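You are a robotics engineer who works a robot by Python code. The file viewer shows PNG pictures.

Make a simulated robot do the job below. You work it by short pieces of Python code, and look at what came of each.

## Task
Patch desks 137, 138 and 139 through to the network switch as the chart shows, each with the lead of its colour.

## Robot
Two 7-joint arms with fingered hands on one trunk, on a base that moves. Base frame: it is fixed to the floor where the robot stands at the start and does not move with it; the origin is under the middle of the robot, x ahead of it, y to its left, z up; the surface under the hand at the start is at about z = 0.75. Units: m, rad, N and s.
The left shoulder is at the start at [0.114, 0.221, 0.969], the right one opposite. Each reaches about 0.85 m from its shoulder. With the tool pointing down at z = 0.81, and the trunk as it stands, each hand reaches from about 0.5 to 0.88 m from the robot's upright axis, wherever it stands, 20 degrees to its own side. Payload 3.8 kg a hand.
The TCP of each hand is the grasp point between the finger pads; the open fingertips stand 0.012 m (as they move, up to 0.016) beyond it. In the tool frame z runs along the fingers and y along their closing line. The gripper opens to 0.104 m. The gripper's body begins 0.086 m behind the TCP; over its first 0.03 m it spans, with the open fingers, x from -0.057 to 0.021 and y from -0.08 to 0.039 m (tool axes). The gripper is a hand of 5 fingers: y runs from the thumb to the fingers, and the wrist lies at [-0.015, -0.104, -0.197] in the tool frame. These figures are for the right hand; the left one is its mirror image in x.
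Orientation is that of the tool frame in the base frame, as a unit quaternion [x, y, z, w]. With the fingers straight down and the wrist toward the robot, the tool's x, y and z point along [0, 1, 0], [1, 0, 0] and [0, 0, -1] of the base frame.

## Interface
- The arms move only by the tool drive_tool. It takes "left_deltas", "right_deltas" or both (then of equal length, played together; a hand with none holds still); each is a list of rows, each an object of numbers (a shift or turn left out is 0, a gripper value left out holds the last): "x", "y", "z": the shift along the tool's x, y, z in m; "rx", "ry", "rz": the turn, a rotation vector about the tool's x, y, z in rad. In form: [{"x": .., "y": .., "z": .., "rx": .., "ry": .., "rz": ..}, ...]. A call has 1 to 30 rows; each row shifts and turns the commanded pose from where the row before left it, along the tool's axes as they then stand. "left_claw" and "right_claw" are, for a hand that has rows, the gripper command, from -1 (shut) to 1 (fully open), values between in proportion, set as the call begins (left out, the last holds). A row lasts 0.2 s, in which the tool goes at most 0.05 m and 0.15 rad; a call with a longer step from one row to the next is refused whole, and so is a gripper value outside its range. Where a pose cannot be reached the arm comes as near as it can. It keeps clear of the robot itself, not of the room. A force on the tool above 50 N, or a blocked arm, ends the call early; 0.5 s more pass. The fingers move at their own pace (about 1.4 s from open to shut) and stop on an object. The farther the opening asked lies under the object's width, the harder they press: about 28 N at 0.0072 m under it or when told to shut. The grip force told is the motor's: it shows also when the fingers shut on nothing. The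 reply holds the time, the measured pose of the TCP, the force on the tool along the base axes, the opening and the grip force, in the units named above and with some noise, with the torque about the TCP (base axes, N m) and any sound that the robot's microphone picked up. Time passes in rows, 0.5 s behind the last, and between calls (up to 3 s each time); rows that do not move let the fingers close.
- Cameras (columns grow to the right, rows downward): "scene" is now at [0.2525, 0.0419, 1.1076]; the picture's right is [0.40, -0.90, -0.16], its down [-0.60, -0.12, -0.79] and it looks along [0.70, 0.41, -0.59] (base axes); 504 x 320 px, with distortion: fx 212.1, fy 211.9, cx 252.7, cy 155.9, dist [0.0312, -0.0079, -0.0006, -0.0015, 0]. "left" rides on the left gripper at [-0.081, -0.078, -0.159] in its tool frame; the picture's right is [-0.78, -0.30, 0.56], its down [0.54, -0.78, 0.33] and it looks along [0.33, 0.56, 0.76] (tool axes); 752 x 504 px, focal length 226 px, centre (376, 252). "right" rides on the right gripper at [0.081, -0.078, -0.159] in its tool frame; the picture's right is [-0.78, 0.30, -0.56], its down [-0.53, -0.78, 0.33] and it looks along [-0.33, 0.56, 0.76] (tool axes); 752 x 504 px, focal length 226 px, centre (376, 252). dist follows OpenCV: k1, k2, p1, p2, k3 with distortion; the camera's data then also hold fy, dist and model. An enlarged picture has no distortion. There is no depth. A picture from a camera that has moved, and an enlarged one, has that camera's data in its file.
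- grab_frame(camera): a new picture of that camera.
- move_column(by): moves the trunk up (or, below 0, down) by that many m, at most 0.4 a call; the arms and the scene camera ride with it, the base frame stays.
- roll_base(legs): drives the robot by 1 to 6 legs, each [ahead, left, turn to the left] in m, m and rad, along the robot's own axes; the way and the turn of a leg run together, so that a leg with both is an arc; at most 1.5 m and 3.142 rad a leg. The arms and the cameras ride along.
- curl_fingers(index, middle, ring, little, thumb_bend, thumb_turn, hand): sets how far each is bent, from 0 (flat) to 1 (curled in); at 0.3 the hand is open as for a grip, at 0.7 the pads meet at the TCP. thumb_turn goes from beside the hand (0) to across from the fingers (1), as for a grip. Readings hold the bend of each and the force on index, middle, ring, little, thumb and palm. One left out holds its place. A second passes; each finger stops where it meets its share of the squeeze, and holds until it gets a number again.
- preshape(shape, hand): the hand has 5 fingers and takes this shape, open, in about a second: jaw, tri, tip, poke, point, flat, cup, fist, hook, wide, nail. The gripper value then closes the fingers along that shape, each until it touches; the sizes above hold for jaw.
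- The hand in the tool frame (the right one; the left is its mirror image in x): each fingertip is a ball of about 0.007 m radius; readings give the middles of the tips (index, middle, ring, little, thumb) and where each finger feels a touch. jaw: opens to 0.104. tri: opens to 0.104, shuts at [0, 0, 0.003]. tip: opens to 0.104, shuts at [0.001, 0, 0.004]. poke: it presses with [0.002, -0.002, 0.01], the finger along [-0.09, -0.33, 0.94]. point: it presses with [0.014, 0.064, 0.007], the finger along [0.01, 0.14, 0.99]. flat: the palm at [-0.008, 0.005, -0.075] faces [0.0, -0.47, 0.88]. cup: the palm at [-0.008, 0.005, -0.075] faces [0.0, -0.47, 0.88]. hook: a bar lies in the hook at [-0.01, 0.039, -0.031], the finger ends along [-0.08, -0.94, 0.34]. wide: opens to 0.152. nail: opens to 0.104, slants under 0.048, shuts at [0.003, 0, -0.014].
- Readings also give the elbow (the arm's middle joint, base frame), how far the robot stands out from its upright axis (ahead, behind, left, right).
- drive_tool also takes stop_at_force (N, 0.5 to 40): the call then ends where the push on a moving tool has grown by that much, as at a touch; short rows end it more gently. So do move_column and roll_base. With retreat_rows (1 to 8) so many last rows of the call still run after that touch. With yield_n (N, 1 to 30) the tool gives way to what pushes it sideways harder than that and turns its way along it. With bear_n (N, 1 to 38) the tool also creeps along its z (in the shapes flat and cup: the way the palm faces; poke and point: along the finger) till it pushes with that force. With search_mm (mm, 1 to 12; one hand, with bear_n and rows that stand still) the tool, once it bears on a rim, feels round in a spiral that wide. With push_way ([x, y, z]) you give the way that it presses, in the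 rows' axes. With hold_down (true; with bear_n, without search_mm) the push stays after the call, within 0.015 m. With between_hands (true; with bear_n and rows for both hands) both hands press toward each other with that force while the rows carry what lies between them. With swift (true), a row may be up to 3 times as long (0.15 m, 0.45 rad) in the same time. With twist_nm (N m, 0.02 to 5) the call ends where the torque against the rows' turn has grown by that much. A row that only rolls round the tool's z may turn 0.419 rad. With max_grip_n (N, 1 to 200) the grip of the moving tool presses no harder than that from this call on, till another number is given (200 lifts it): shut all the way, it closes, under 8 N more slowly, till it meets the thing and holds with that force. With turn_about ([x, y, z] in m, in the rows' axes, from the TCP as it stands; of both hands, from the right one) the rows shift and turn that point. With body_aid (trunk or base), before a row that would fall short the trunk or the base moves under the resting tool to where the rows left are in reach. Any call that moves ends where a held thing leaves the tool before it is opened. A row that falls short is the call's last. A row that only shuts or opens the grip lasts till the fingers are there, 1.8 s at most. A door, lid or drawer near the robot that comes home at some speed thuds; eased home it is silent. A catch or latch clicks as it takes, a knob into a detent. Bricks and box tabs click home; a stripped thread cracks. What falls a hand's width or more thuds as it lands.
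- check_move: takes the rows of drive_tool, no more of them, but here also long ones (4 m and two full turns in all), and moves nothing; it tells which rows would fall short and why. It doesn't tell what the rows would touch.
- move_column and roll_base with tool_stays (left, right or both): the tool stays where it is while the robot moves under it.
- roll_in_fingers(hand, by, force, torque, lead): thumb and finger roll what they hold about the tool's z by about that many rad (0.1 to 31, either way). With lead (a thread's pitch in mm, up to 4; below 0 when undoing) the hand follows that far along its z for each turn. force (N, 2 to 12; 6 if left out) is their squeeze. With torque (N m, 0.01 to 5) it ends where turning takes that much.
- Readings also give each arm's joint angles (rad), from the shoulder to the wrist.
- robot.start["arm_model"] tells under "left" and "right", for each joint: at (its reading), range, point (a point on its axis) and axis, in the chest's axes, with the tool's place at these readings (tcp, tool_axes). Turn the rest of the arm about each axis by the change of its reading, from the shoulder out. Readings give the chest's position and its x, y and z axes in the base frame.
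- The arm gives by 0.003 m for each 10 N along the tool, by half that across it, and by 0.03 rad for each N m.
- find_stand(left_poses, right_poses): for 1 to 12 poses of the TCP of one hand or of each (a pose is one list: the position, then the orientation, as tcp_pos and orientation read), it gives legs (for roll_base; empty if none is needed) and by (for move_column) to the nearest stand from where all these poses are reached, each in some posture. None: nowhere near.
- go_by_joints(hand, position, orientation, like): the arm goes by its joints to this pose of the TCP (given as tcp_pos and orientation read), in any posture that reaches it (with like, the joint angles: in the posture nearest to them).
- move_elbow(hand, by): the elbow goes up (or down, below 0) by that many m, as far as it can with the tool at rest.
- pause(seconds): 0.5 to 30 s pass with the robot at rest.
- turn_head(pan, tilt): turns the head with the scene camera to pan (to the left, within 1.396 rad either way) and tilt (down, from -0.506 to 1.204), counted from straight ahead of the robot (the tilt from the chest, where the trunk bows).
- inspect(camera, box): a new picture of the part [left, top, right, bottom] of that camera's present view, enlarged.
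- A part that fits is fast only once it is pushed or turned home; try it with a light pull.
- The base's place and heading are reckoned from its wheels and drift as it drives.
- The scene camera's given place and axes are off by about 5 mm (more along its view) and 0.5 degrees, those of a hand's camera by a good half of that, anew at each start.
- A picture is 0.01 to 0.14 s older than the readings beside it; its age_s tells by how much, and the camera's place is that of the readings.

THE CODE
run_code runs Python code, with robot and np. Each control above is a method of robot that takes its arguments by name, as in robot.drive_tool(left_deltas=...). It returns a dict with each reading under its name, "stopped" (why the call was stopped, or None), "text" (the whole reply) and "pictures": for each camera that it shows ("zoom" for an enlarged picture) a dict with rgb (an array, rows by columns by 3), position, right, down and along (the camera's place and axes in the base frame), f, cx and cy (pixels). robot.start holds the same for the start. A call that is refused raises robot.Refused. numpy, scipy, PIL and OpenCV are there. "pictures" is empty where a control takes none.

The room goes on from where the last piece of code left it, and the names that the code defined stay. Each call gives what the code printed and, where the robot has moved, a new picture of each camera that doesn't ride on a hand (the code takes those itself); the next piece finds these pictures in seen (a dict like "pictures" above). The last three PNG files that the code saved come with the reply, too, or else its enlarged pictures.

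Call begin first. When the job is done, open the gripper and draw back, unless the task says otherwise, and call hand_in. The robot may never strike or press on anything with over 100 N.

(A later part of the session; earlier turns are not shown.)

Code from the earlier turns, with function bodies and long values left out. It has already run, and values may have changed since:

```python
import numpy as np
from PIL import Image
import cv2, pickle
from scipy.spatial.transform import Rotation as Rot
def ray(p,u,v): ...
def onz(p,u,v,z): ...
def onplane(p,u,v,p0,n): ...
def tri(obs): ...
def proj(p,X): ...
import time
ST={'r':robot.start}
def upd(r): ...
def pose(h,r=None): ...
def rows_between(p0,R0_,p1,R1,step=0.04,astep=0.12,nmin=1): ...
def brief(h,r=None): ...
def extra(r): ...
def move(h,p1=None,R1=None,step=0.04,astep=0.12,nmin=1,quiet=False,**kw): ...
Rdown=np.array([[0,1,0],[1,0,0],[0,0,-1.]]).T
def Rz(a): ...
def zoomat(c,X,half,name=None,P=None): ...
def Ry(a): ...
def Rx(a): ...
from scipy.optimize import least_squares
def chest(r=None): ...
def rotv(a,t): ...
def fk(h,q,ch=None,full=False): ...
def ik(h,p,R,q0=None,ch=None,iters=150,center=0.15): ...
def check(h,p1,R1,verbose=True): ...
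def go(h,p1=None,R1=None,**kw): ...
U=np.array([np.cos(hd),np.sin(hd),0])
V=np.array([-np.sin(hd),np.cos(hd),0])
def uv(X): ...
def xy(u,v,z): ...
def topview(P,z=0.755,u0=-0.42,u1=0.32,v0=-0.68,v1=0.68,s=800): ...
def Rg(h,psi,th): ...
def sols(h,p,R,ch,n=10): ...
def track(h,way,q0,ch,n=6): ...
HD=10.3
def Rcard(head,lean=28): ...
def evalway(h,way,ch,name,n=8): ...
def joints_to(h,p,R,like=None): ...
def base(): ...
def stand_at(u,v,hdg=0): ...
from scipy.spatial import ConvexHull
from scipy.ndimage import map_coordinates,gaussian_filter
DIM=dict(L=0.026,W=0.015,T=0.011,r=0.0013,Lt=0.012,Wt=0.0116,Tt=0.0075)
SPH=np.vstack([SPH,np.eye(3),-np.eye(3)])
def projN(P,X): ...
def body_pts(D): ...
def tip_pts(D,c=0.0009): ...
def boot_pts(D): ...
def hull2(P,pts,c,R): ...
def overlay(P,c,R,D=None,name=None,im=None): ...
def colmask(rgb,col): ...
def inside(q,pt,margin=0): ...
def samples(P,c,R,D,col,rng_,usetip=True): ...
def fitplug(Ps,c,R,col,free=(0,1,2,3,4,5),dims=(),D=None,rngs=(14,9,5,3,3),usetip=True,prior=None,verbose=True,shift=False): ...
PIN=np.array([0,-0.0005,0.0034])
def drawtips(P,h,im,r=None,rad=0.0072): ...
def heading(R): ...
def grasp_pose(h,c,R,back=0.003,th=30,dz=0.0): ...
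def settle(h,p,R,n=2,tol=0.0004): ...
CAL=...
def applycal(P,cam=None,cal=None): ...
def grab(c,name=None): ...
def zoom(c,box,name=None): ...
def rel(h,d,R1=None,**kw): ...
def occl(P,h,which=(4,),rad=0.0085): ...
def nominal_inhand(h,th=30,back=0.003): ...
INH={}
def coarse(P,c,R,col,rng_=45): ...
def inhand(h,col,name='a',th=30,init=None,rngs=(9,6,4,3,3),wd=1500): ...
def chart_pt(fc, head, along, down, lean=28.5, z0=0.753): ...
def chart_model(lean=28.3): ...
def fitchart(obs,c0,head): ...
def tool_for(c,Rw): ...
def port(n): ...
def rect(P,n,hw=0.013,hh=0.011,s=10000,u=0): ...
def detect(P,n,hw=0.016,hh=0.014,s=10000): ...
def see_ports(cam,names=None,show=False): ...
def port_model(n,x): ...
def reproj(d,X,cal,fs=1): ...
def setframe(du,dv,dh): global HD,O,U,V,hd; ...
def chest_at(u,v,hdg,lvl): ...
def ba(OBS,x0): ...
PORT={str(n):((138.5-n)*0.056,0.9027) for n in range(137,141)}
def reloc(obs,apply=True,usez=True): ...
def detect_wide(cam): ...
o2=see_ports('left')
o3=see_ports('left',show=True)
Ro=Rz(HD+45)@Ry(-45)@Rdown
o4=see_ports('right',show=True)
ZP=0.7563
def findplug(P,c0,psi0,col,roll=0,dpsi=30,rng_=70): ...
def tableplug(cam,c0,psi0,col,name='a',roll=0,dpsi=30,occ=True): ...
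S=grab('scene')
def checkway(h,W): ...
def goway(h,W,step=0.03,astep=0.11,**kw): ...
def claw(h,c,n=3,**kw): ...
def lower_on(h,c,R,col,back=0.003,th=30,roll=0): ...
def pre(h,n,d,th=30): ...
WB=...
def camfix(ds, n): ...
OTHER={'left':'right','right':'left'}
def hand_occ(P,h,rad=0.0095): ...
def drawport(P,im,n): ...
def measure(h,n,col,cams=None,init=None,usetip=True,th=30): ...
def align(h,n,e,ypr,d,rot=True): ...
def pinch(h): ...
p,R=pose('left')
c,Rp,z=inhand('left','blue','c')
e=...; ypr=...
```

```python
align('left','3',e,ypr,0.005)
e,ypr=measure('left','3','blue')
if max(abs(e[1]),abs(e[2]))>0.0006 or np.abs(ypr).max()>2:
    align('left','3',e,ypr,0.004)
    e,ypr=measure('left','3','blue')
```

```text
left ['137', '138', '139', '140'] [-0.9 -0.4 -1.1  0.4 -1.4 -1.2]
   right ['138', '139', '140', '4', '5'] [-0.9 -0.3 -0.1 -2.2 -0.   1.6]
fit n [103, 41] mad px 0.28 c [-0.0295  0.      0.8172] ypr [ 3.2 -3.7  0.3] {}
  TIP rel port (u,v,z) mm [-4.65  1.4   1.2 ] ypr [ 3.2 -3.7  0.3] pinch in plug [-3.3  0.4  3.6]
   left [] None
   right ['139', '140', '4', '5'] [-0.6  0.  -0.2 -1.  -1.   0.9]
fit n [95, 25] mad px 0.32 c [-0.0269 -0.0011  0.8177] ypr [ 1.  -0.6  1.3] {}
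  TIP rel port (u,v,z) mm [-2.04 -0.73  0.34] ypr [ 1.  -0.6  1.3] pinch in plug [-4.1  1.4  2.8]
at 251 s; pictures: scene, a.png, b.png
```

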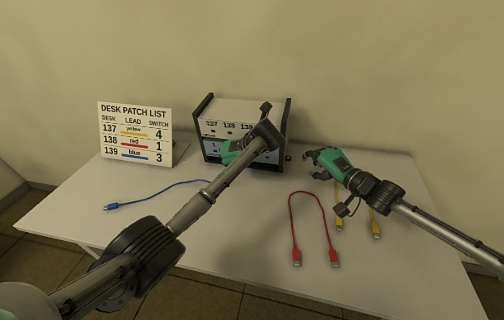

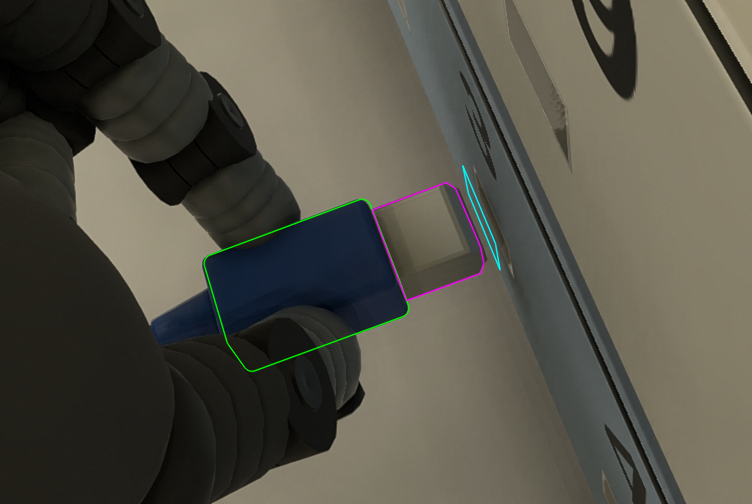

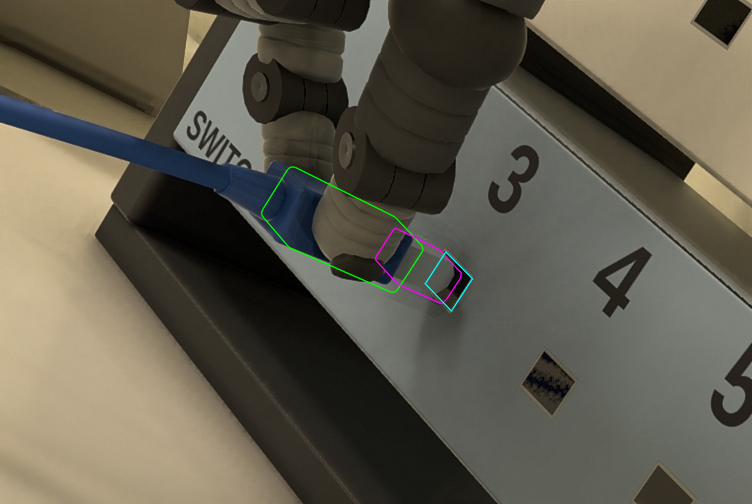

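```python
def detect(P,n,hw=0.016,hh=0.014,s=10000):
    d=P['position']-port(n);graz=abs(d@U)/np.linalg.norm(d)
    us=[0] if graz>0.35 else np.arange(-0.003,0.00301,max(0.0004,graz*0.005))
    t=np.zeros((121,161),'f4');t[16:105,16:144]=-1;t-=t.mean();best=None
    for u in us:
        g=gaussian_filter(rect(P,n,hw,hh,s,u).astype(float).mean(2),1.5)
        sc=cv2.matchTemplate(g.astype('f4'),t,cv2.TM_CCOEFF_NORMED);j=np.unravel_index(np.argmax(sc),sc.shape)
        if min(j)==0 or j[0]==sc.shape[0]-1 or j[1]==sc.shape[1]-1: continue
        if best is None or sc[j]>best[0]: best=(float(sc[j]),j,g,u)
    if best is None or best[0]<0.7: return None
    score,j,g,u=best
    cy,cx=j[0]+60,j[1]+79.5
    def edge(pr,x0,sign):
        d=np.gradient(pr)*sign;lo=int(x0-9);k=lo+np.argmax(d[lo:lo+19]);w=np.clip(d[k-3:k+4],0,None)**2
        return (w*np.arange(k-3,k+4)).sum()/w.sum()
    row=g[int(cy-28):int(cy+28)].mean(0);colm=g[:,int(cx-45):int(cx+45)].mean(1)
    try: l,r_=edge(row,cx-64,-1),edge(row,cx+64,1);tp,bt=edge(colm,cy-44.5,-1),edge(colm,cy+44.5,1)
    except Exception: return None
    if not np.isfinite(l+r_+tp+bt): return None
    v0,z0=PORT[n];X=xy(u,v0+hw-(l+r_)/2/s,z0+hh-(tp+bt)/2/s)
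    return dict(P=P,n=n,px=projN(P,X[None])[0],size=((r_-l)/s,(bt-tp)/s),score=score,X=X,graz=graz)
def measure(h,n,col,cams=None,init=None,usetip=True,th=30):
    cams=cams or (h,OTHER[h]);p,R=pose(h)
    c0,R0_=init or INH.get(h) or nominal_inhand(h,th);c=p+R@c0;Rp=R@R0_
    Ps=[]
    for cam in cams:
        ds=see_ports(cam);ds=[d for d in ds if abs(d['size'][0]-0.013)<0.0009 and abs(d['size'][1]-0.009)<(0.0007 if d['graz']>0.3 else 0.0018)]
        z=zoomat(cam,c+Rp[:,0]*0.012,42 if cam!='scene' else 27);fx=camfix(ds,n)
        if fx: applycal(z,cam,fx[0])
        print('  ',cam,[d['n'] for d in ds],fx[1] if fx else None)
        Ps.append(hand_occ(z,h))
    c=coarse(Ps[0],c,Rp,col,30)
    c,Rp,_=fitplug(Ps[:1],c,Rp,col,rngs=(8,),free=(0,1,5),verbose=False)
    c,Rp,_=fitplug(Ps,c,Rp,col,rngs=(12,8,5,3,3),usetip=usetip)
    INH[h]=(R.T@(c-p),R.T@Rp)
    tip=c+Rp[:,0]*(DIM['L']/2+DIM['Lt']);e=uv(tip)-uv(port(n))
    ypr=Rot.from_matrix(Rz(HD).T@Rp).as_euler('ZYX',degrees=True)
    ft=np.array(ST['r'][h+'_fingertips']);mid=(ft[0]+ft[4])/2
    print('  TIP rel port (u,v,z) mm',(e*1000).round(2),'ypr',ypr.round(1),'pinch in plug',(INH[h][1].T@(mid-INH[h][0])*1000).round(1))
    for P,nm in zip(Ps,'abc'): Image.fromarray(drawport(P,overlay(P,c,Rp),n)).save(nm+'.png')
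    return e,ypr
e,ypr=measure('left','3','blue')
```

```text
left ['137', '138', '139', '140', '5'] [-1.4 -0.8 -1.4  0.8 -2.   1.2]
   right ['139', '140', '4', '5'] [-0.5  0.  -0.2 -1.1 -0.8  0.9]
fit n [80, 44] mad px 0.27 c [-0.0285  0.0001  0.8179] ypr [-0.3 -5.  -0.1] {}
  TIP rel port (u,v,z) mm [-3.67  0.    2.45] ypr [-0.3 -5.  -0.1] pinch in plug [-2.3  0.   2.8]
at 254 s; pictures: a.png, b.png
```

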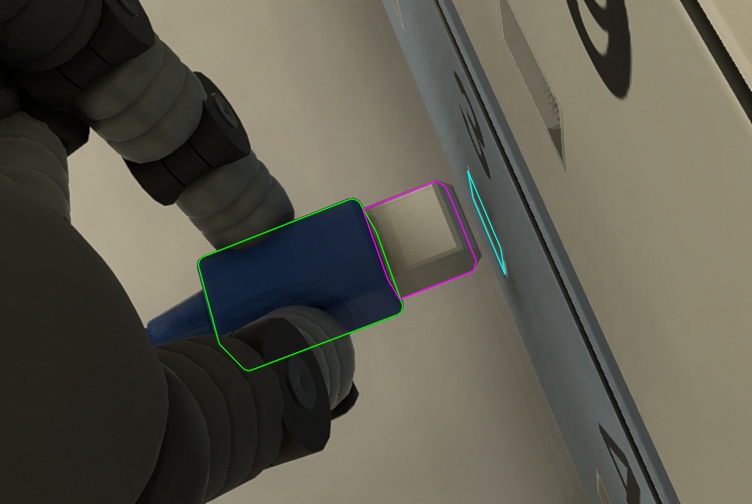

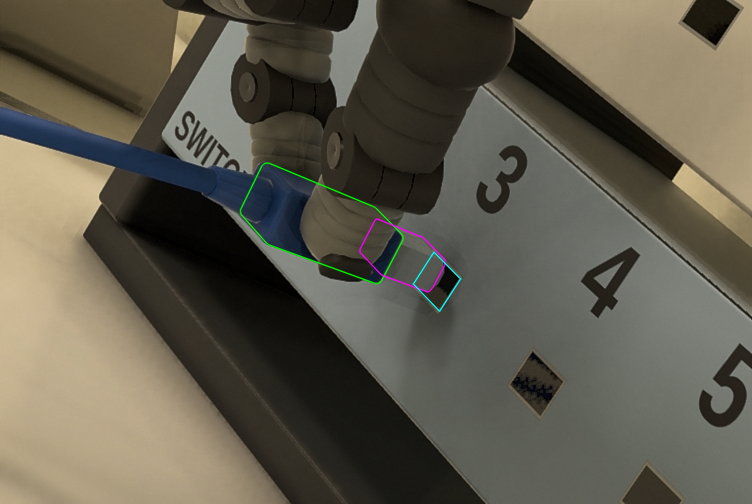

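```python
def align(h,n,d,dz=0.0,dpitch=0.0,dv=0.0):
    p,R=pose(h);cl,Rl=INH[h];tl=cl+Rl[:,0]*(DIM['L']/2+DIM['Lt'])
    Rt=Rz(HD)@Ry(dpitch)@Rl.T
    return move(h,port(n)-U*d+V*dv+[0,0,dz]-Rt@tl,Rt,step=0.004,astep=0.06,nmin=1,quiet=True)
def push(h,dist,F,step=0.0015):
    p0,R=pose(h);n=int(np.ceil(abs(dist)/step));d=R.T@U*dist/n
    r=upd(robot.drive_tool(**{h+'_deltas':[dict(x=float(d[0]),y=float(d[1]),z=float(d[2]))]*n},stop_at_force=F))
    extra(r);p,_=pose(h);f=np.array(r[h+'_wrist_force'])
    print('  t',r['time'],'moved (u,v,z) mm',((uv(p)-uv(p0))*1000).round(1),'F(u,v,z)',np.array([f@U,f@V,f[2]]).round(1),'g',r[h+'_gripper_force'],'w',r[h+'_width'],r[h+'_fingertips'][0],r[h+'_fingertips'][4]);return r
t=time.time();e,ypr=measure('left','3','blue');print('compute',time.time()-t)
align('left','3',0.003,dz=-0.0006,dpitch=0.5)
r=push('left',0.010,4)
e,ypr=measure('left','3','blue',usetip=False)
```

```text
left ['137', '138', '139', '140', '5'] [-1.4 -0.8 -1.4  0.8 -2.   1.1]
   right ['139', '140', '4', '5'] [-0.5  0.  -0.2 -1.1 -0.8  0.9]
fit n [80, 44] mad px 0.29 c [-0.0285  0.0001  0.8179] ypr [-0.3 -5.  -0.2] {}
  TIP rel port (u,v,z) mm [-3.69  0.    2.44] ypr [-0.3 -5.  -0.2] pinch in plug [-2.3  0.   2.8]
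compute 18.452460765838623
   >> left joints allow a turn about the tool's z of: [4.014, -0.873]
   >> stopped in row 7 (left hand): the force on the tool changed by as much as was asked; the commanded pose now lies on the row's line, as far along as the tool got
  t 257.0 moved (u,v,z) mm [ 7.8 -0.5 -0.3] F(u,v,z) [-1.4  0.6  0.7] g 27.5 w 0.009 [-0.0008, 0.0096, 0.0032] [-0.001, -0.0127, 0.0029]
   left [] None
   right ['139', '140', '4', '5'] [-0.6  0.  -0.1 -1.1 -1.   1. ]
fit n [14, 25] mad px 0.22 c [-0.0219 -0.0036  0.8182] ypr [-6.8 -1.5 -0.9] {}
  TIP rel port (u,v,z) mm [ 2.77 -6.5   1.28] ypr [-6.8 -1.5 -0.9] pinch in plug [-2.   1.3  3.4]
at 257 s; pictures: scene, a.png, b.png
```

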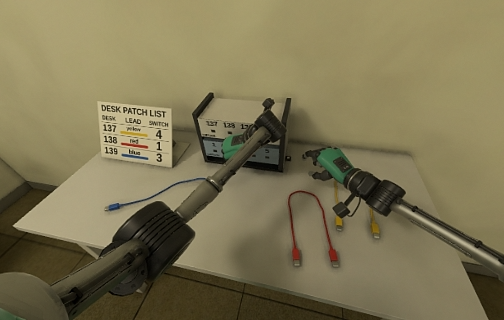

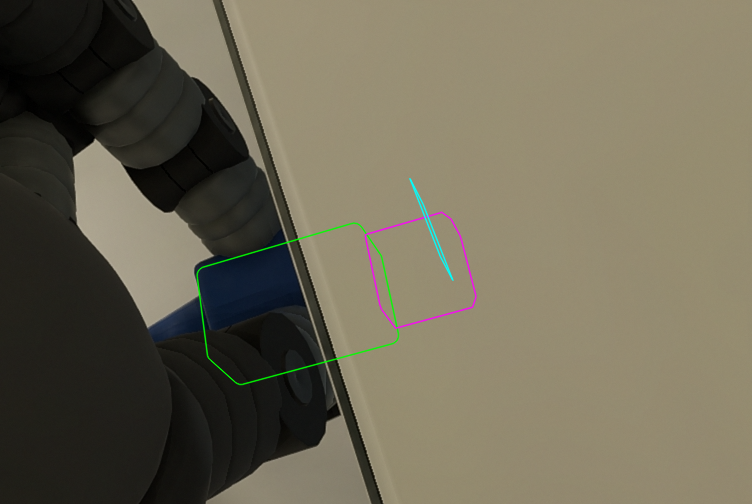

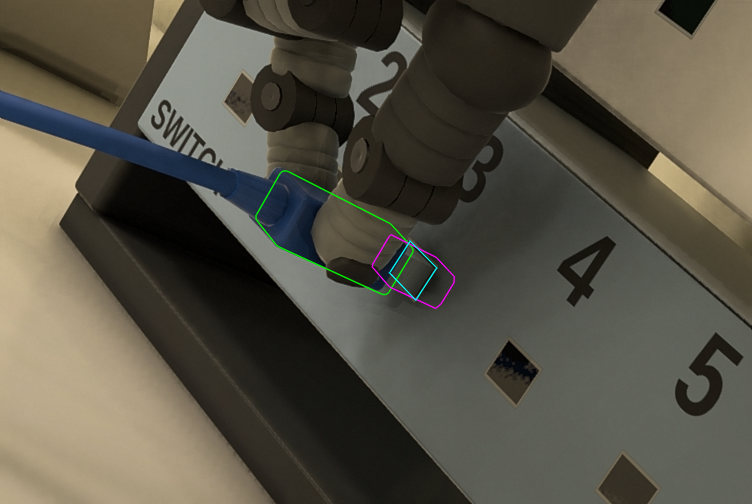

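```python
z=zoomat('right',port('3')-U*0.01,42,'a')
r=push('left',0.011,12,step=0.001)
z=zoomat('right',port('3')-U*0.01,42,'b')
```

```text
>> left joints allow a turn about the tool's z of: [3.84, -0.698]
  t 259.5 moved (u,v,z) mm [7.6 2.4 0.2] F(u,v,z) [-12.5   0.3   1.1] g 27.9 w 0.0085 [-0.0009, 0.0114, 0.0038] [0.0013, -0.0127, 0.0018]
at 259 s; pictures: scene, a.png, b.png
```

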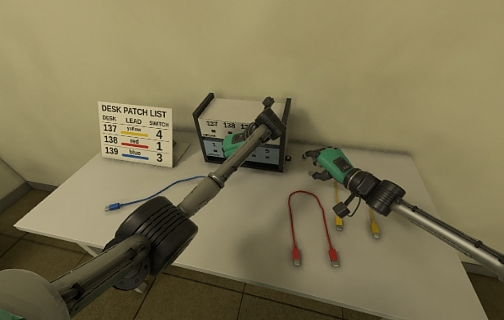

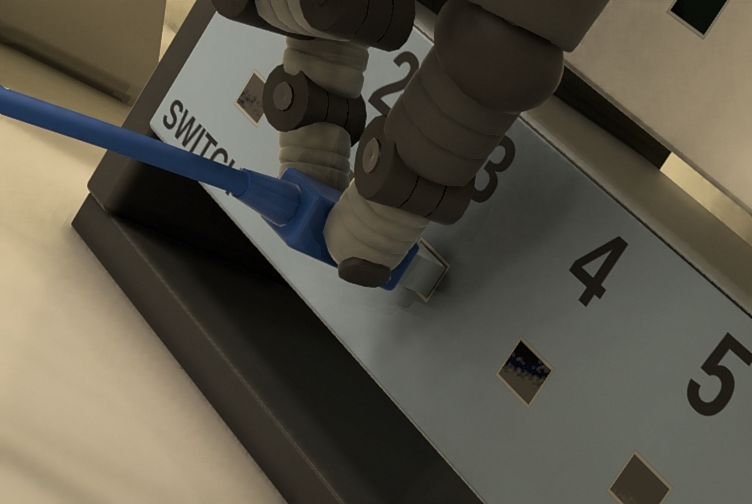

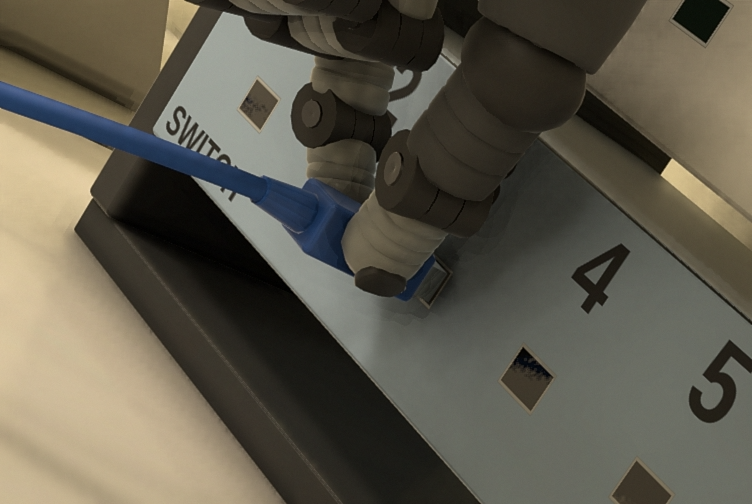

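```python
def depth(cam,n,col,g0=0.003,h=None,name='a',free=(0,)):
    ds=see_ports(cam);ds=[d for d in ds if abs(d['size'][0]-0.013)<0.0009 and abs(d['size'][1]-0.009)<0.0008]
    z=zoomat(cam,port(n)-U*0.012,42 if cam!='scene' else 27);fx=camfix(ds,n)
    if fx: applycal(z,cam,fx[0])
    if h: hand_occ(z,h)
    c=port(n)-U*(DIM['L']/2+g0)
    c,R,_=fitplug([z],c,Rz(HD),col,free=free,rngs=(12,8,5,3),usetip=False)
    e=uv(c+R[:,0]*DIM['L']/2)-uv(port(n));print('  ports',[d['n'] for d in ds],'body front rel port mm',(e*1000).round(2))
    im=np.hstack([z['rgb'],drawport(z,overlay(z,c,R),n)]);u,v=proj(z,port(n)-U*0.012).astype(int);W=z['rgb'].shape[1]
    u=int(np.clip(u,160,W-160));v=int(np.clip(v,130,z['rgb'].shape[0]-130))
    im=np.hstack([im[v-130:v+130,u-160:u+160],im[v-130:v+130,W+u-160:W+u+160]])
    Image.fromarray(im).resize((1280,520),Image.BICUBIC).save(name+'.png');return e
r=ST['r'];print(r['text'])
depth('right','3','blue',h='left',free=(0,1,2,4,5))
F=grab('right');zoomat('right',port('3')+[0,0,0.07],100,'b',F);
```

```text
time: 259.5
left_tcp_pos: [0.701, 0.3237, 0.8245]
left_orientation: [-0.115, 0.983, 0.038, 0.136]
left_wrist_force: [-12.3, -2.1, 1.1]
left_moment: [-0.04, 0.02, 0.0]
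left_width: 0.0085
left_gripper_force: 27.9
left_shape: tip
left_bend: [0.67, 1.0, 1.0, 1.0, 0.66, 1.0]
left_finger forces: [27.3, 0.0, 0.0, 0.0, 27.5, 0.1]
left_fingertips: [[-0.0009, 0.0114, 0.0038], [0.0081, -0.0022, -0.0586], [0.025, -0.0043, -0.0661], [0.0368, -0.0053, -0.0719], [0.0013, -0.0127, 0.0018]]
left_touch: [[0.0001, 0.0076, 0.0037], -, -, -, [-0.0001, -0.0082, 0.0037]]
left_joint angles: [0.944, 0.065, -0.553, 1.065, -0.311, -1.827, 1.993]
left_elbow: [0.3425, 0.2711, 0.9693]
right_tcp_pos: [0.7332, 0.1007, 0.8308]
right_orientation: [0.269, 0.885, 0.364, 0.111]
right_wrist_force: [0.5, 0.7, 0.2]
right_moment: [-0.02, -0.02, 0.0]
right_width: 0.0336
right_gripper_force: 0.1
right_shape: tip
right_bend: [0.57, 0.93, 0.95, 0.96, 0.58, 1.0]
right_finger forces: [0.1, 0.1, 0.1, 0.1, 0.0, 0.0]
right_fingertips: [[-0.0003, 0.0238, 0.0035], [-0.0089, -0.0041, -0.0465], [-0.0241, -0.0071, -0.0553], [-0.037, -0.0076, -0.0618], [-0.0002, -0.0249, 0.0022]]
right_joint angles: [0.955, 0.623, -1.232, 1.386, 0.326, 0.113, 0.667]
right_elbow: [0.4121, -0.3195, 0.9868]
left joints allow a turn about the tool's z of: [3.84, -0.698]
trunk travel left (down, up): [-0.231, 0.225]
robot x, y, heading: [0.111, 0.0005, 0.179]
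stands out: [0.662, 0.388, 0.334, 0.445]
chest position: [0.117, 0.0028, 1.158]
chest axes: [[0.9749, 0.1795, -0.1318], [-0.1811, 0.9835, 0.0], [0.1296, 0.0238, 0.9913]]
head pan, tilt: [0.248, 0.6]
fit n [27] mad px 0.2 c [-0.0166  0.0017  0.8178] ypr [-0.7  1.3 -0.2] {}
  ports ['139', '140', '1', '4', '5'] body front rel port mm [-3.9   1.56 -0.07]
at 259 s; pictures: a.png, b.png
```

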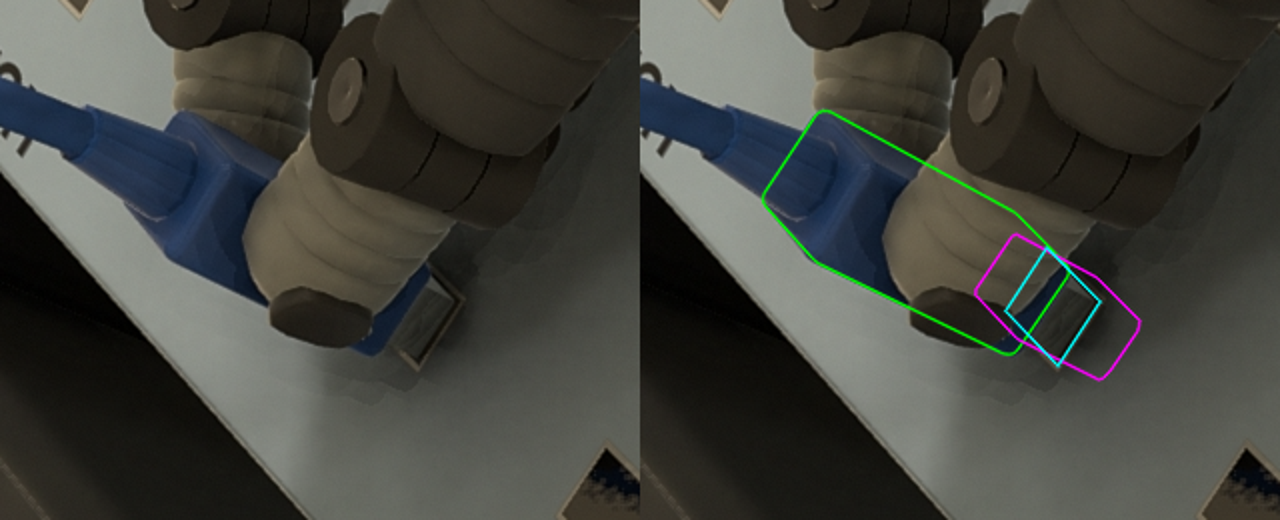

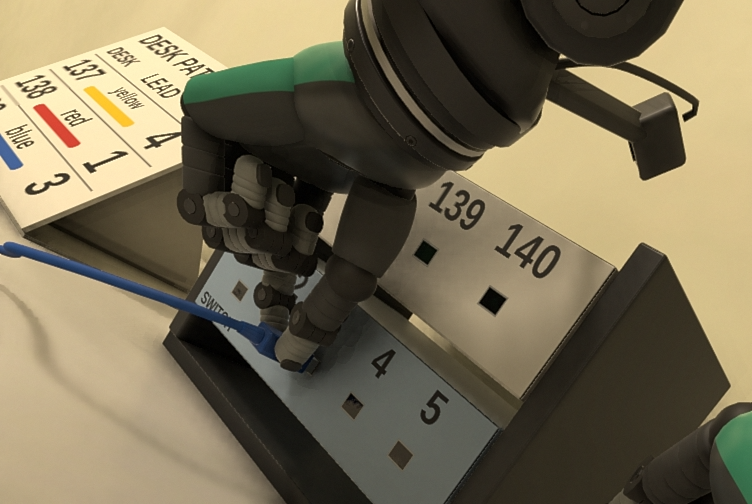

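```python
depth('right','3','blue',h='left',free=(0,2,4))
for i in range(3):
    r=push('left',0.002,8,step=0.0007)
    depth('right','3','blue',h='left',free=(0,2,4),name='b')
    if -np.array(r['left_wrist_force'])@U>21: break
```

```text
fit n [27] mad px 0.21 c [-0.0176 -0.      0.8182] ypr [ 0.   1.6 -0. ] {}
  ports ['139', '140', '1', '4', '5'] body front rel port mm [-4.95 -0.    0.27]
   >> left joints allow a turn about the tool's z of: [3.665, -0.698]
   >> heard: snap
  t 260.6 moved (u,v,z) mm [ 2.5 -0.4 -0.3] F(u,v,z) [-9.7 -0.6  1.9] g 28.3 w 0.0084 [-0.0001, 0.0116, 0.0028] [-0.0005, -0.0121, 0.0026]
fit n [28] mad px 0.17 c [-0.0134  0.      0.8175] ypr [0.  0.2 0. ] {}
  ports ['139', '140', '1', '4', '5'] body front rel port mm [-0.72 -0.   -0.1 ]
   >> left joints allow a turn about the tool's z of: [3.665, -0.524]
  t 261.6 moved (u,v,z) mm [ 1.5 -0.6  0.3] F(u,v,z) [-14.   -0.6   0.8] g 28.3 w 0.0084 [-0.0001, 0.0116, 0.0028] [-0.0005, -0.0121, 0.0026]
fit n [31] mad px 0.16 c [-0.0132  0.      0.8178] ypr [0.  0.5 0. ] {}
  ports ['139', '140', '1', '4', '5'] body front rel port mm [-0.48  0.    0.09]
   >> left joints allow a turn about the tool's z of: [3.665, -0.524]
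  t 262.5 moved (u,v,z) mm [ 0.5  0.  -0.1] F(u,v,z) [-17.3  -0.4   3.1] g 27.8 w 0.0087 [-0.001, 0.0109, 0.0042] [0.0007, -0.012, 0.0027]
fit n [31] mad px 0.22 c [-0.0132  0.      0.8178] ypr [0.  0.8 0. ] {}
  ports ['139', '140', '1', '4', '5'] body front rel port mm [-0.52  0.    0.08]
at 263 s; pictures: scene, a.png, b.png
```

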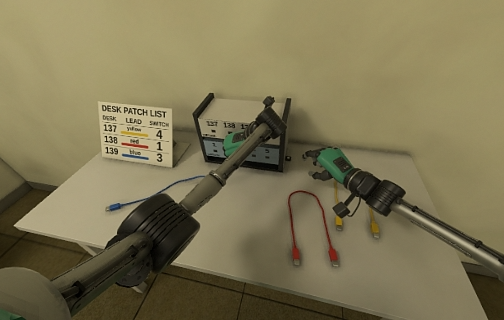

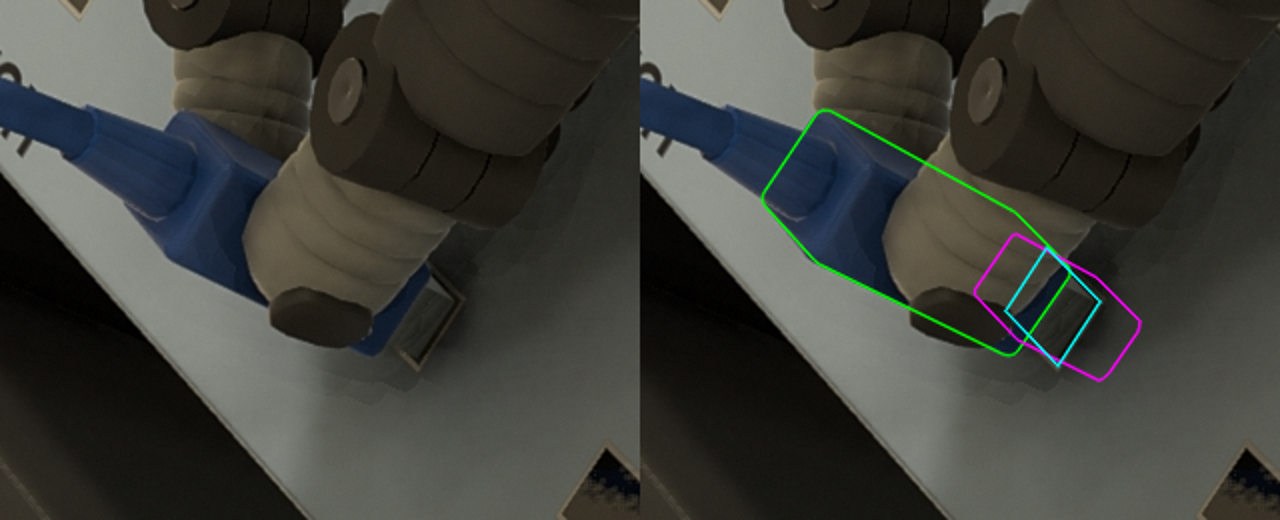

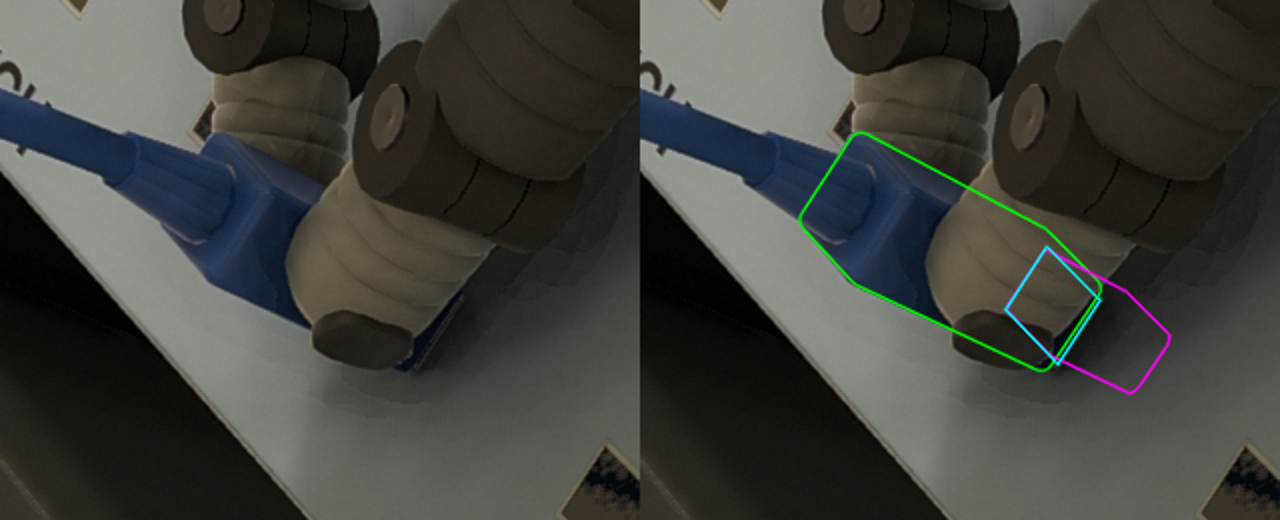

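```python
def fu(h): return float(np.array(ST['r'][h+'_wrist_force'])@U)
def nudge(h,d,n=1,still=0,**kw):
    p0,R=pose(h);dd=R.T@np.array(d,float)/n
    r=upd(robot.drive_tool(**{h+'_deltas':[dict(x=float(dd[0]),y=float(dd[1]),z=float(dd[2]))]*n+[{}]*still},**kw))
    for l in r['text'].split('\n'):
        if 'heard' in l or 'stopped' in l: print('   >>',l)
    return r
def unload(h,target=2.0):
    for i in range(10):
        f=fu(h)
        if f>target-0.8: break
        nudge(h,-U*float(np.clip((target-f)/5000,0.0004,0.002)),1,2);print('   Fu',round(fu(h),1),'u',round(uv(pose(h)[0])[0]*1000,1))
def release(h):
    claw(h,-0.45,4);p,R=pose(h);print('released',ST['r'][h+'_width'],ST['r'][h+'_finger forces'])
    move(h,p-U*0.015+[0,0,0.03],R,step=0.008,quiet=True,stop_at_force=4)
unload('left',2.5)
depth('right','3','blue',g0=0.0005,h='left',free=(0,2,4),name='a')
nudge('left',U*0.0006)
release('left')
p,R=pose('left');go('left',p-U*0.04+[0,0,0.03],R,quiet=True)
depth('right','3','blue',g0=0.0005,free=(0,2,4),name='b')
grab('left','c');
```

```text
Fu -10.8 u -12.9
   Fu -8.2 u -13.3
   Fu -5.1 u -15.2
   Fu -1.1 u -15.6
   Fu -0.5 u -15.0
   Fu 1.3 u -15.4
   Fu 3.0 u -16.1
fit n [26] mad px 0.23 c [-0.0131 -0.      0.8172] ypr [ 0.  -0.8  0. ] {}
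  ports ['139', '140', '1', '4', '5'] body front rel port mm [-0.42 -0.   -0.24]
released 0.0291 [0.0, 0.0, 0.0, 0.0, 0.0, 0.1]
fit n [74] mad px 0.26 c [-0.0128  0.      0.8173] ypr [ 0.  -1.2  0. ] {}
  ports ['138', '139', '140', '1', '4', '5'] body front rel port mm [-0.15  0.   -0.03]
at 273 s; pictures: scene, a.png, b.png, c.png
```

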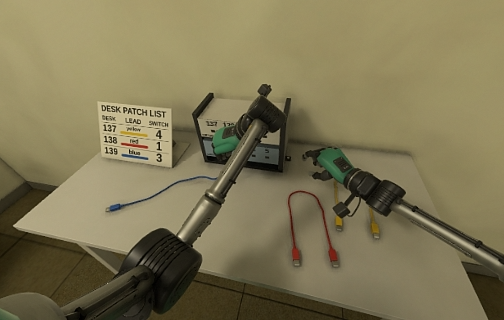

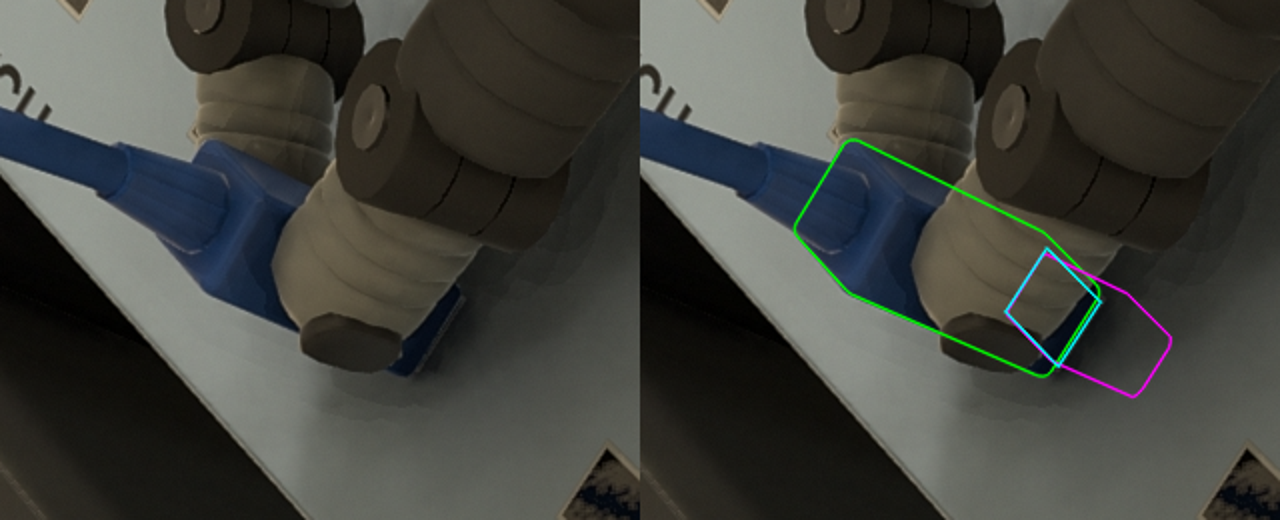

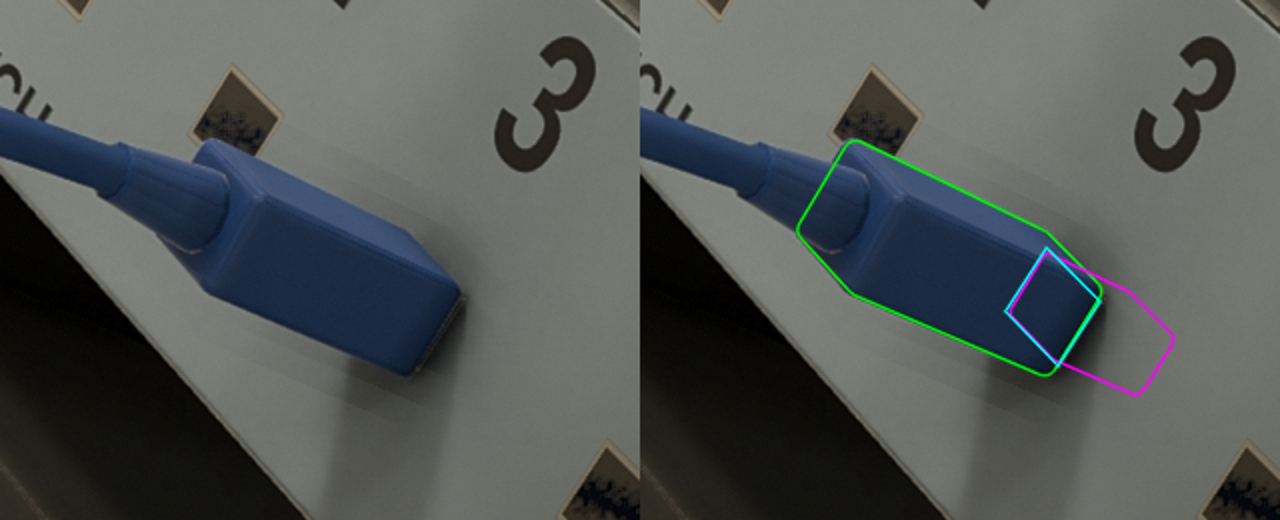

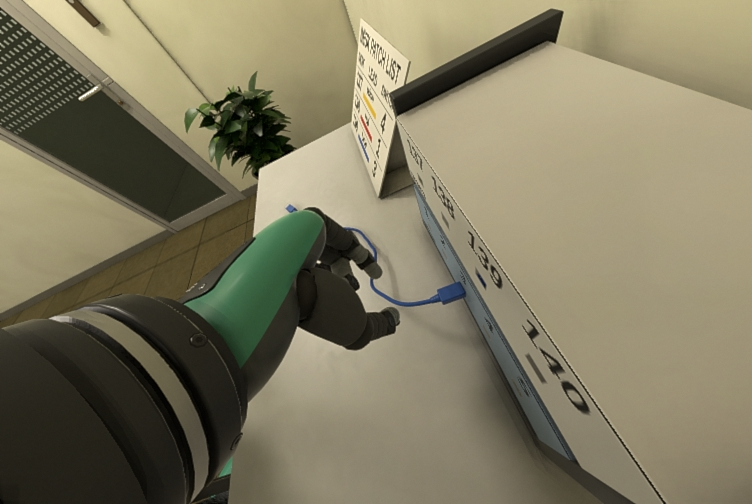

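```python
goway('left',[(xy(-0.13,0.04,0.95),Rg('left',HD-40,25)),(xy(-0.16,0.10,1.08),Rz(HD)@Rdown)])
goway('right',[(xy(-0.06,-0.27,0.95),Ro),(xy(-0.16,-0.38,1.05),Rz(HD)@Rdown)])
S=grab('scene');Image.fromarray(topview(S,z=0.756)).save('a.png')
h='right';TH=35
for sv in (-0.05,0.0):
    ch=chest_at(-0.66,sv,0,1.25);print('stand',sv)
    evalway(h,[(xy(-0.265,-0.215,0.76),Rg(h,188+HD,TH)),(xy(-0.25,-0.19,0.80),Rg(h,140+HD,TH)),(xy(-0.2,-0.2,0.82),Rg(h,80+HD,TH))],ch,'red',12)
ch=chest_at(-0.67,0.29,0,1.25)
evalway(h,[(xy(-0.2,0.09,0.82),Rg(h,80+HD,TH)),(xy(-0.1,0.092,0.82),Rg(h,HD,TH)),(xy(-0.015,0.092,0.82),Rg(h,HD,25))],ch,'ins',12)
def Robs(h,head,tilt): return Rz(HD+head)@Ry(-tilt)@Rdown
for head,tilt,p in [(-50,60,xy(-0.05,0.34,0.88)),(-50,45,xy(-0.07,0.34,0.86))]:
    R=Robs('left',head,tilt);print('cam',uv(p+R@[-0.081,-0.078,-0.159]),'wrist',uv(p+R@[0.015,-0.104,-0.197]))
    for q,mg,el in sols('left',p,R,ch,10): print('  obs',q.round(2),round(mg,2),uv(el).round(2))
```

```text
left t 276.7 at [-0.1624  0.1004  1.0793] err mm [-2.5 -0.1 -0.7] deg 0.31 F [-0.2, 0.2, -0.6] g 0.1 q [0.883, 0.806, -0.098, 2.044, 0.871, -1.923, 0.438]
right t 280.2 at [-0.161  -0.3806  1.0482] err mm [-0.9 -0.8 -1.8] deg 0.27 F [0.1, 0.0, 0.1] g 0.1 q [1.705, 1.035, -1.286, 2.101, 1.159, -1.484, 1.025]
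stand -0.05
   red [ 0.97  0.67 -1.07  1.26  1.85 -1.67 -1.04] 0.34 0.31 [ 0.39  1.18 -0.72  2.21  0.54 -0.69  1.48] [-0.56 -0.53  1.03]
stand 0.0
   red [ 0.93  0.73 -1.01  1.23  1.83 -1.74 -1.12] 0.27 0.34 [ 0.35  1.35 -0.69  2.17  0.67 -0.52  1.44] [-0.57 -0.5   1.07]
   ins [ 0.83  1.39 -1.2   2.14  0.62 -0.47  1.56] 0.37 0.15 [ 0.87  0.09 -0.54  1.21 -0.35 -1.72  2.04] [-0.41  0.06  0.94]
   ins [-0.01  0.96 -0.17  2.14  0.81 -0.78  0.97] 0.37 0.3 [ 0.79 -0.1  -0.27  1.21 -0.65 -1.63  1.88] [-0.42  0.1   0.93]
cam [-0.2256  0.4233  0.892 ] wrist [-0.1816  0.5202  0.8884]
  obs [ 0.97  0.76 -1.25  1.43  0.58  0.46  0.47] 1.08 [-0.44  0.69  0.99]
  obs [ 0.67  0.62 -0.78  1.43 -0.24  0.41  1.04] 1.02 [-0.47  0.66  0.94]
  obs [ 0.43  0.16 -0.14  1.43  1.81 -0.75 -1.52] 0.56 [-0.51  0.55  0.88]
  obs [ 1.05  0.77 -1.37  1.43 -2.41 -0.49 -2.76] 0.24 [-0.44  0.69  1.01]
cam [-0.2398  0.4163  0.9173] wrist [-0.1953  0.5127  0.9258]
  obs [ 0.87  0.79 -1.07  1.59 -0.58  0.18  1.57] 0.92 [-0.46  0.7   0.99]
  obs [ 1.08  0.84 -1.36  1.59  0.39  0.16  0.73] 0.92 [-0.44  0.71  1.02]
  obs [ 0.66  0.67 -0.75  1.59 -1.23  0.32  2.02] 0.92 [-0.48  0.68  0.94]
  obs [ 1.25  0.85 -1.59  1.59  0.91  0.22  0.31] 0.92 [-0.43  0.71  1.05]
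  obs [ 0.4   0.17 -0.15  1.59  1.33 -0.81 -1.07] 0.58 [-0.52  0.56  0.87]
at 280 s; pictures: scene, a.png
```

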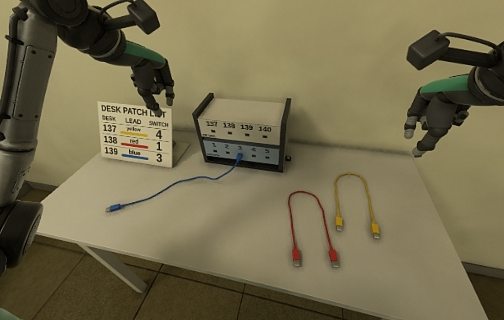

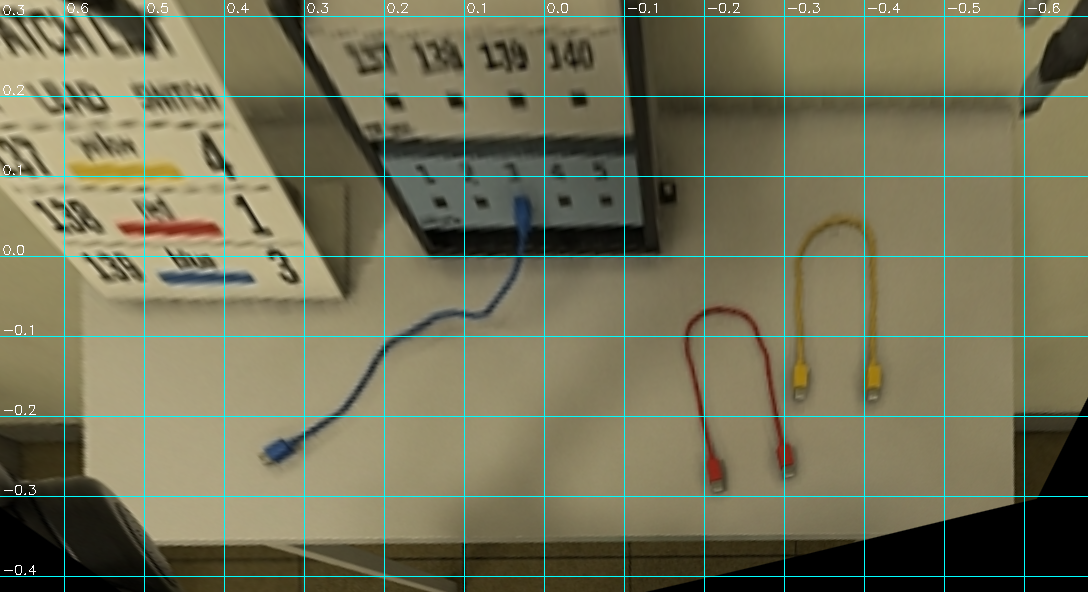

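```python
stand_at(-0.67,0.28)
upd(robot.turn_head(pan=-0.25,tilt=0.6))
RoL=Robs('left',-55,55)
W=[(xy(-0.08,0.34,1.0),Robs('left',-40,35)),(xy(-0.06,0.335,0.875),RoL)]
if checkway('left',W): goway('left',W)
W=[(xy(-0.16,0.04,0.92),Rg('right',HD+60,30)),(xy(-0.09,0.092,0.84),Rg('right',HD,30))]
if checkway('right',W): goway('right',W)
upd(robot.pause(seconds=0.5))
o1=see_ports('right');o2=see_ports('left');reloc([o1,o2])
grab('left','a');grab('right','b');
```

```text
base [0.0064 0.4687 0.181 ] [-0.6719  0.2774  0.    ] None
8 every row is in reach
left t 288.4 at [-0.0607  0.3361  0.8758] err mm [-0.9  1.   0.8] deg 0.19 F [-1.4, -0.7, -0.3] g 0.1 q [0.469, 0.333, -0.281, 1.417, 1.923, -0.738, -1.477]
10 every row is in reach
right t 292.2 at [-0.0907  0.0903  0.8392] err mm [-0.4 -1.8 -0.8] deg 0.37 F [0.3, -0.2, 0.2] g 0.1 q [1.213, 0.553, -1.391, 1.634, 0.415, -1.855, 2.712]
reloc du,dv mm [ 3.96 -2.11] dh deg 0.36 dz 0.42 rms 0.33 n [8, 6]
at 293 s; pictures: scene, a.png, b.png
```

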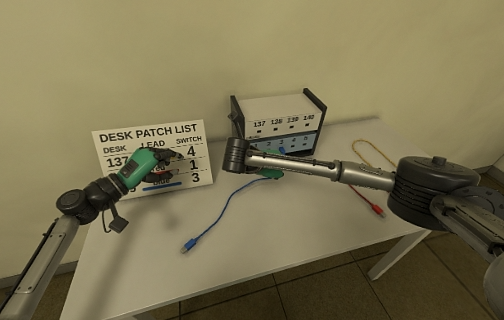

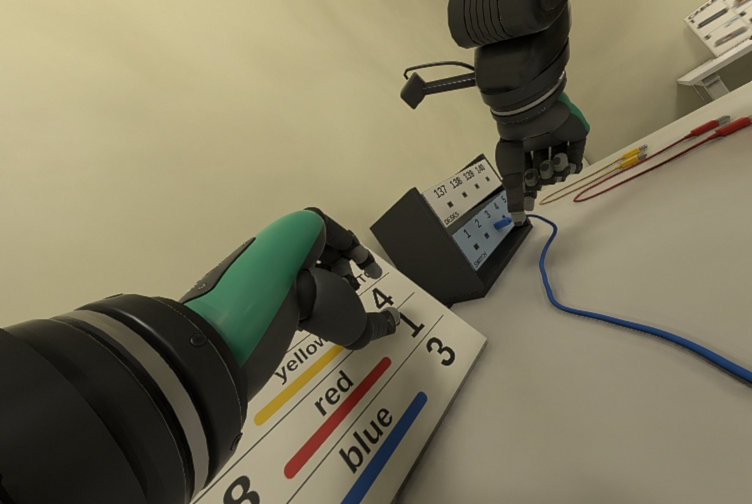

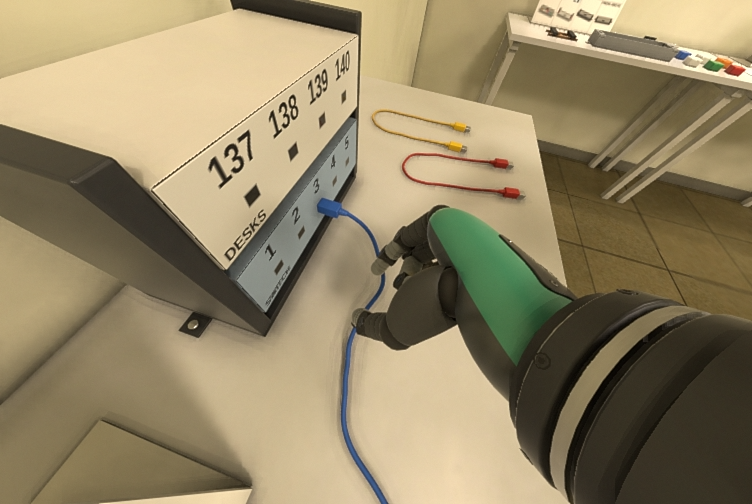

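```python
r=upd(robot.move_elbow(hand='right',by=-0.06));extra(r);print(r['right_joint angles'],uv(r['right_elbow']))
go('right',xy(-0.05,0.092,0.824),Rg('right',HD,30),quiet=True)
print(ST['r']['right_joint angles'])
for th in (20,30):
    for ya in (-7,7): check('right',xy(-0.012,0.092,0.824),Rg('right',HD+ya,th))
p,R=pose('right');cp=p+R@[0.081,-0.078,-0.159];print(uv(cp))
za=zoomat('left',cp+[0,0,-0.01],70);zb=zoomat('scene',cp,35)
def grid(z,name):
    im=z['rgb'].copy()
    for d,col in ((U,(255,0,0)),(V,(0,255,0)),(np.array([0,0,1.]),(0,0,255))):
        for k in (-0.03,-0.02,-0.01,0,0.01,0.02,0.03):
            u,v=proj(z,cp+d*k);cv2.circle(im,(int(u),int(v)),2,col,-1)
    for vv in (0.128,0.142):
        for zz in (0.97,0.98):
            u,v=proj(z,xy(0,vv,zz));cv2.circle(im,(int(u),int(v)),2,(255,255,0),-1)
    Image.fromarray(im).save(name+'.png')
grid(za,'a');grid(zb,'b');grab('right','c');
```

```text
[0.948, 0.471, -1.051, 1.637, 0.115, -1.913, 2.484] [-0.4212 -0.0493  0.9806]
[0.997, 0.387, -1.054, 1.417, 0.093, -1.778, 2.443]
every row is in reach
every row is in reach
every row is in reach
every row is in reach
[-0.0611  0.1718  1.0027]
at 295 s; pictures: scene, a.png, b.png, c.png
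```

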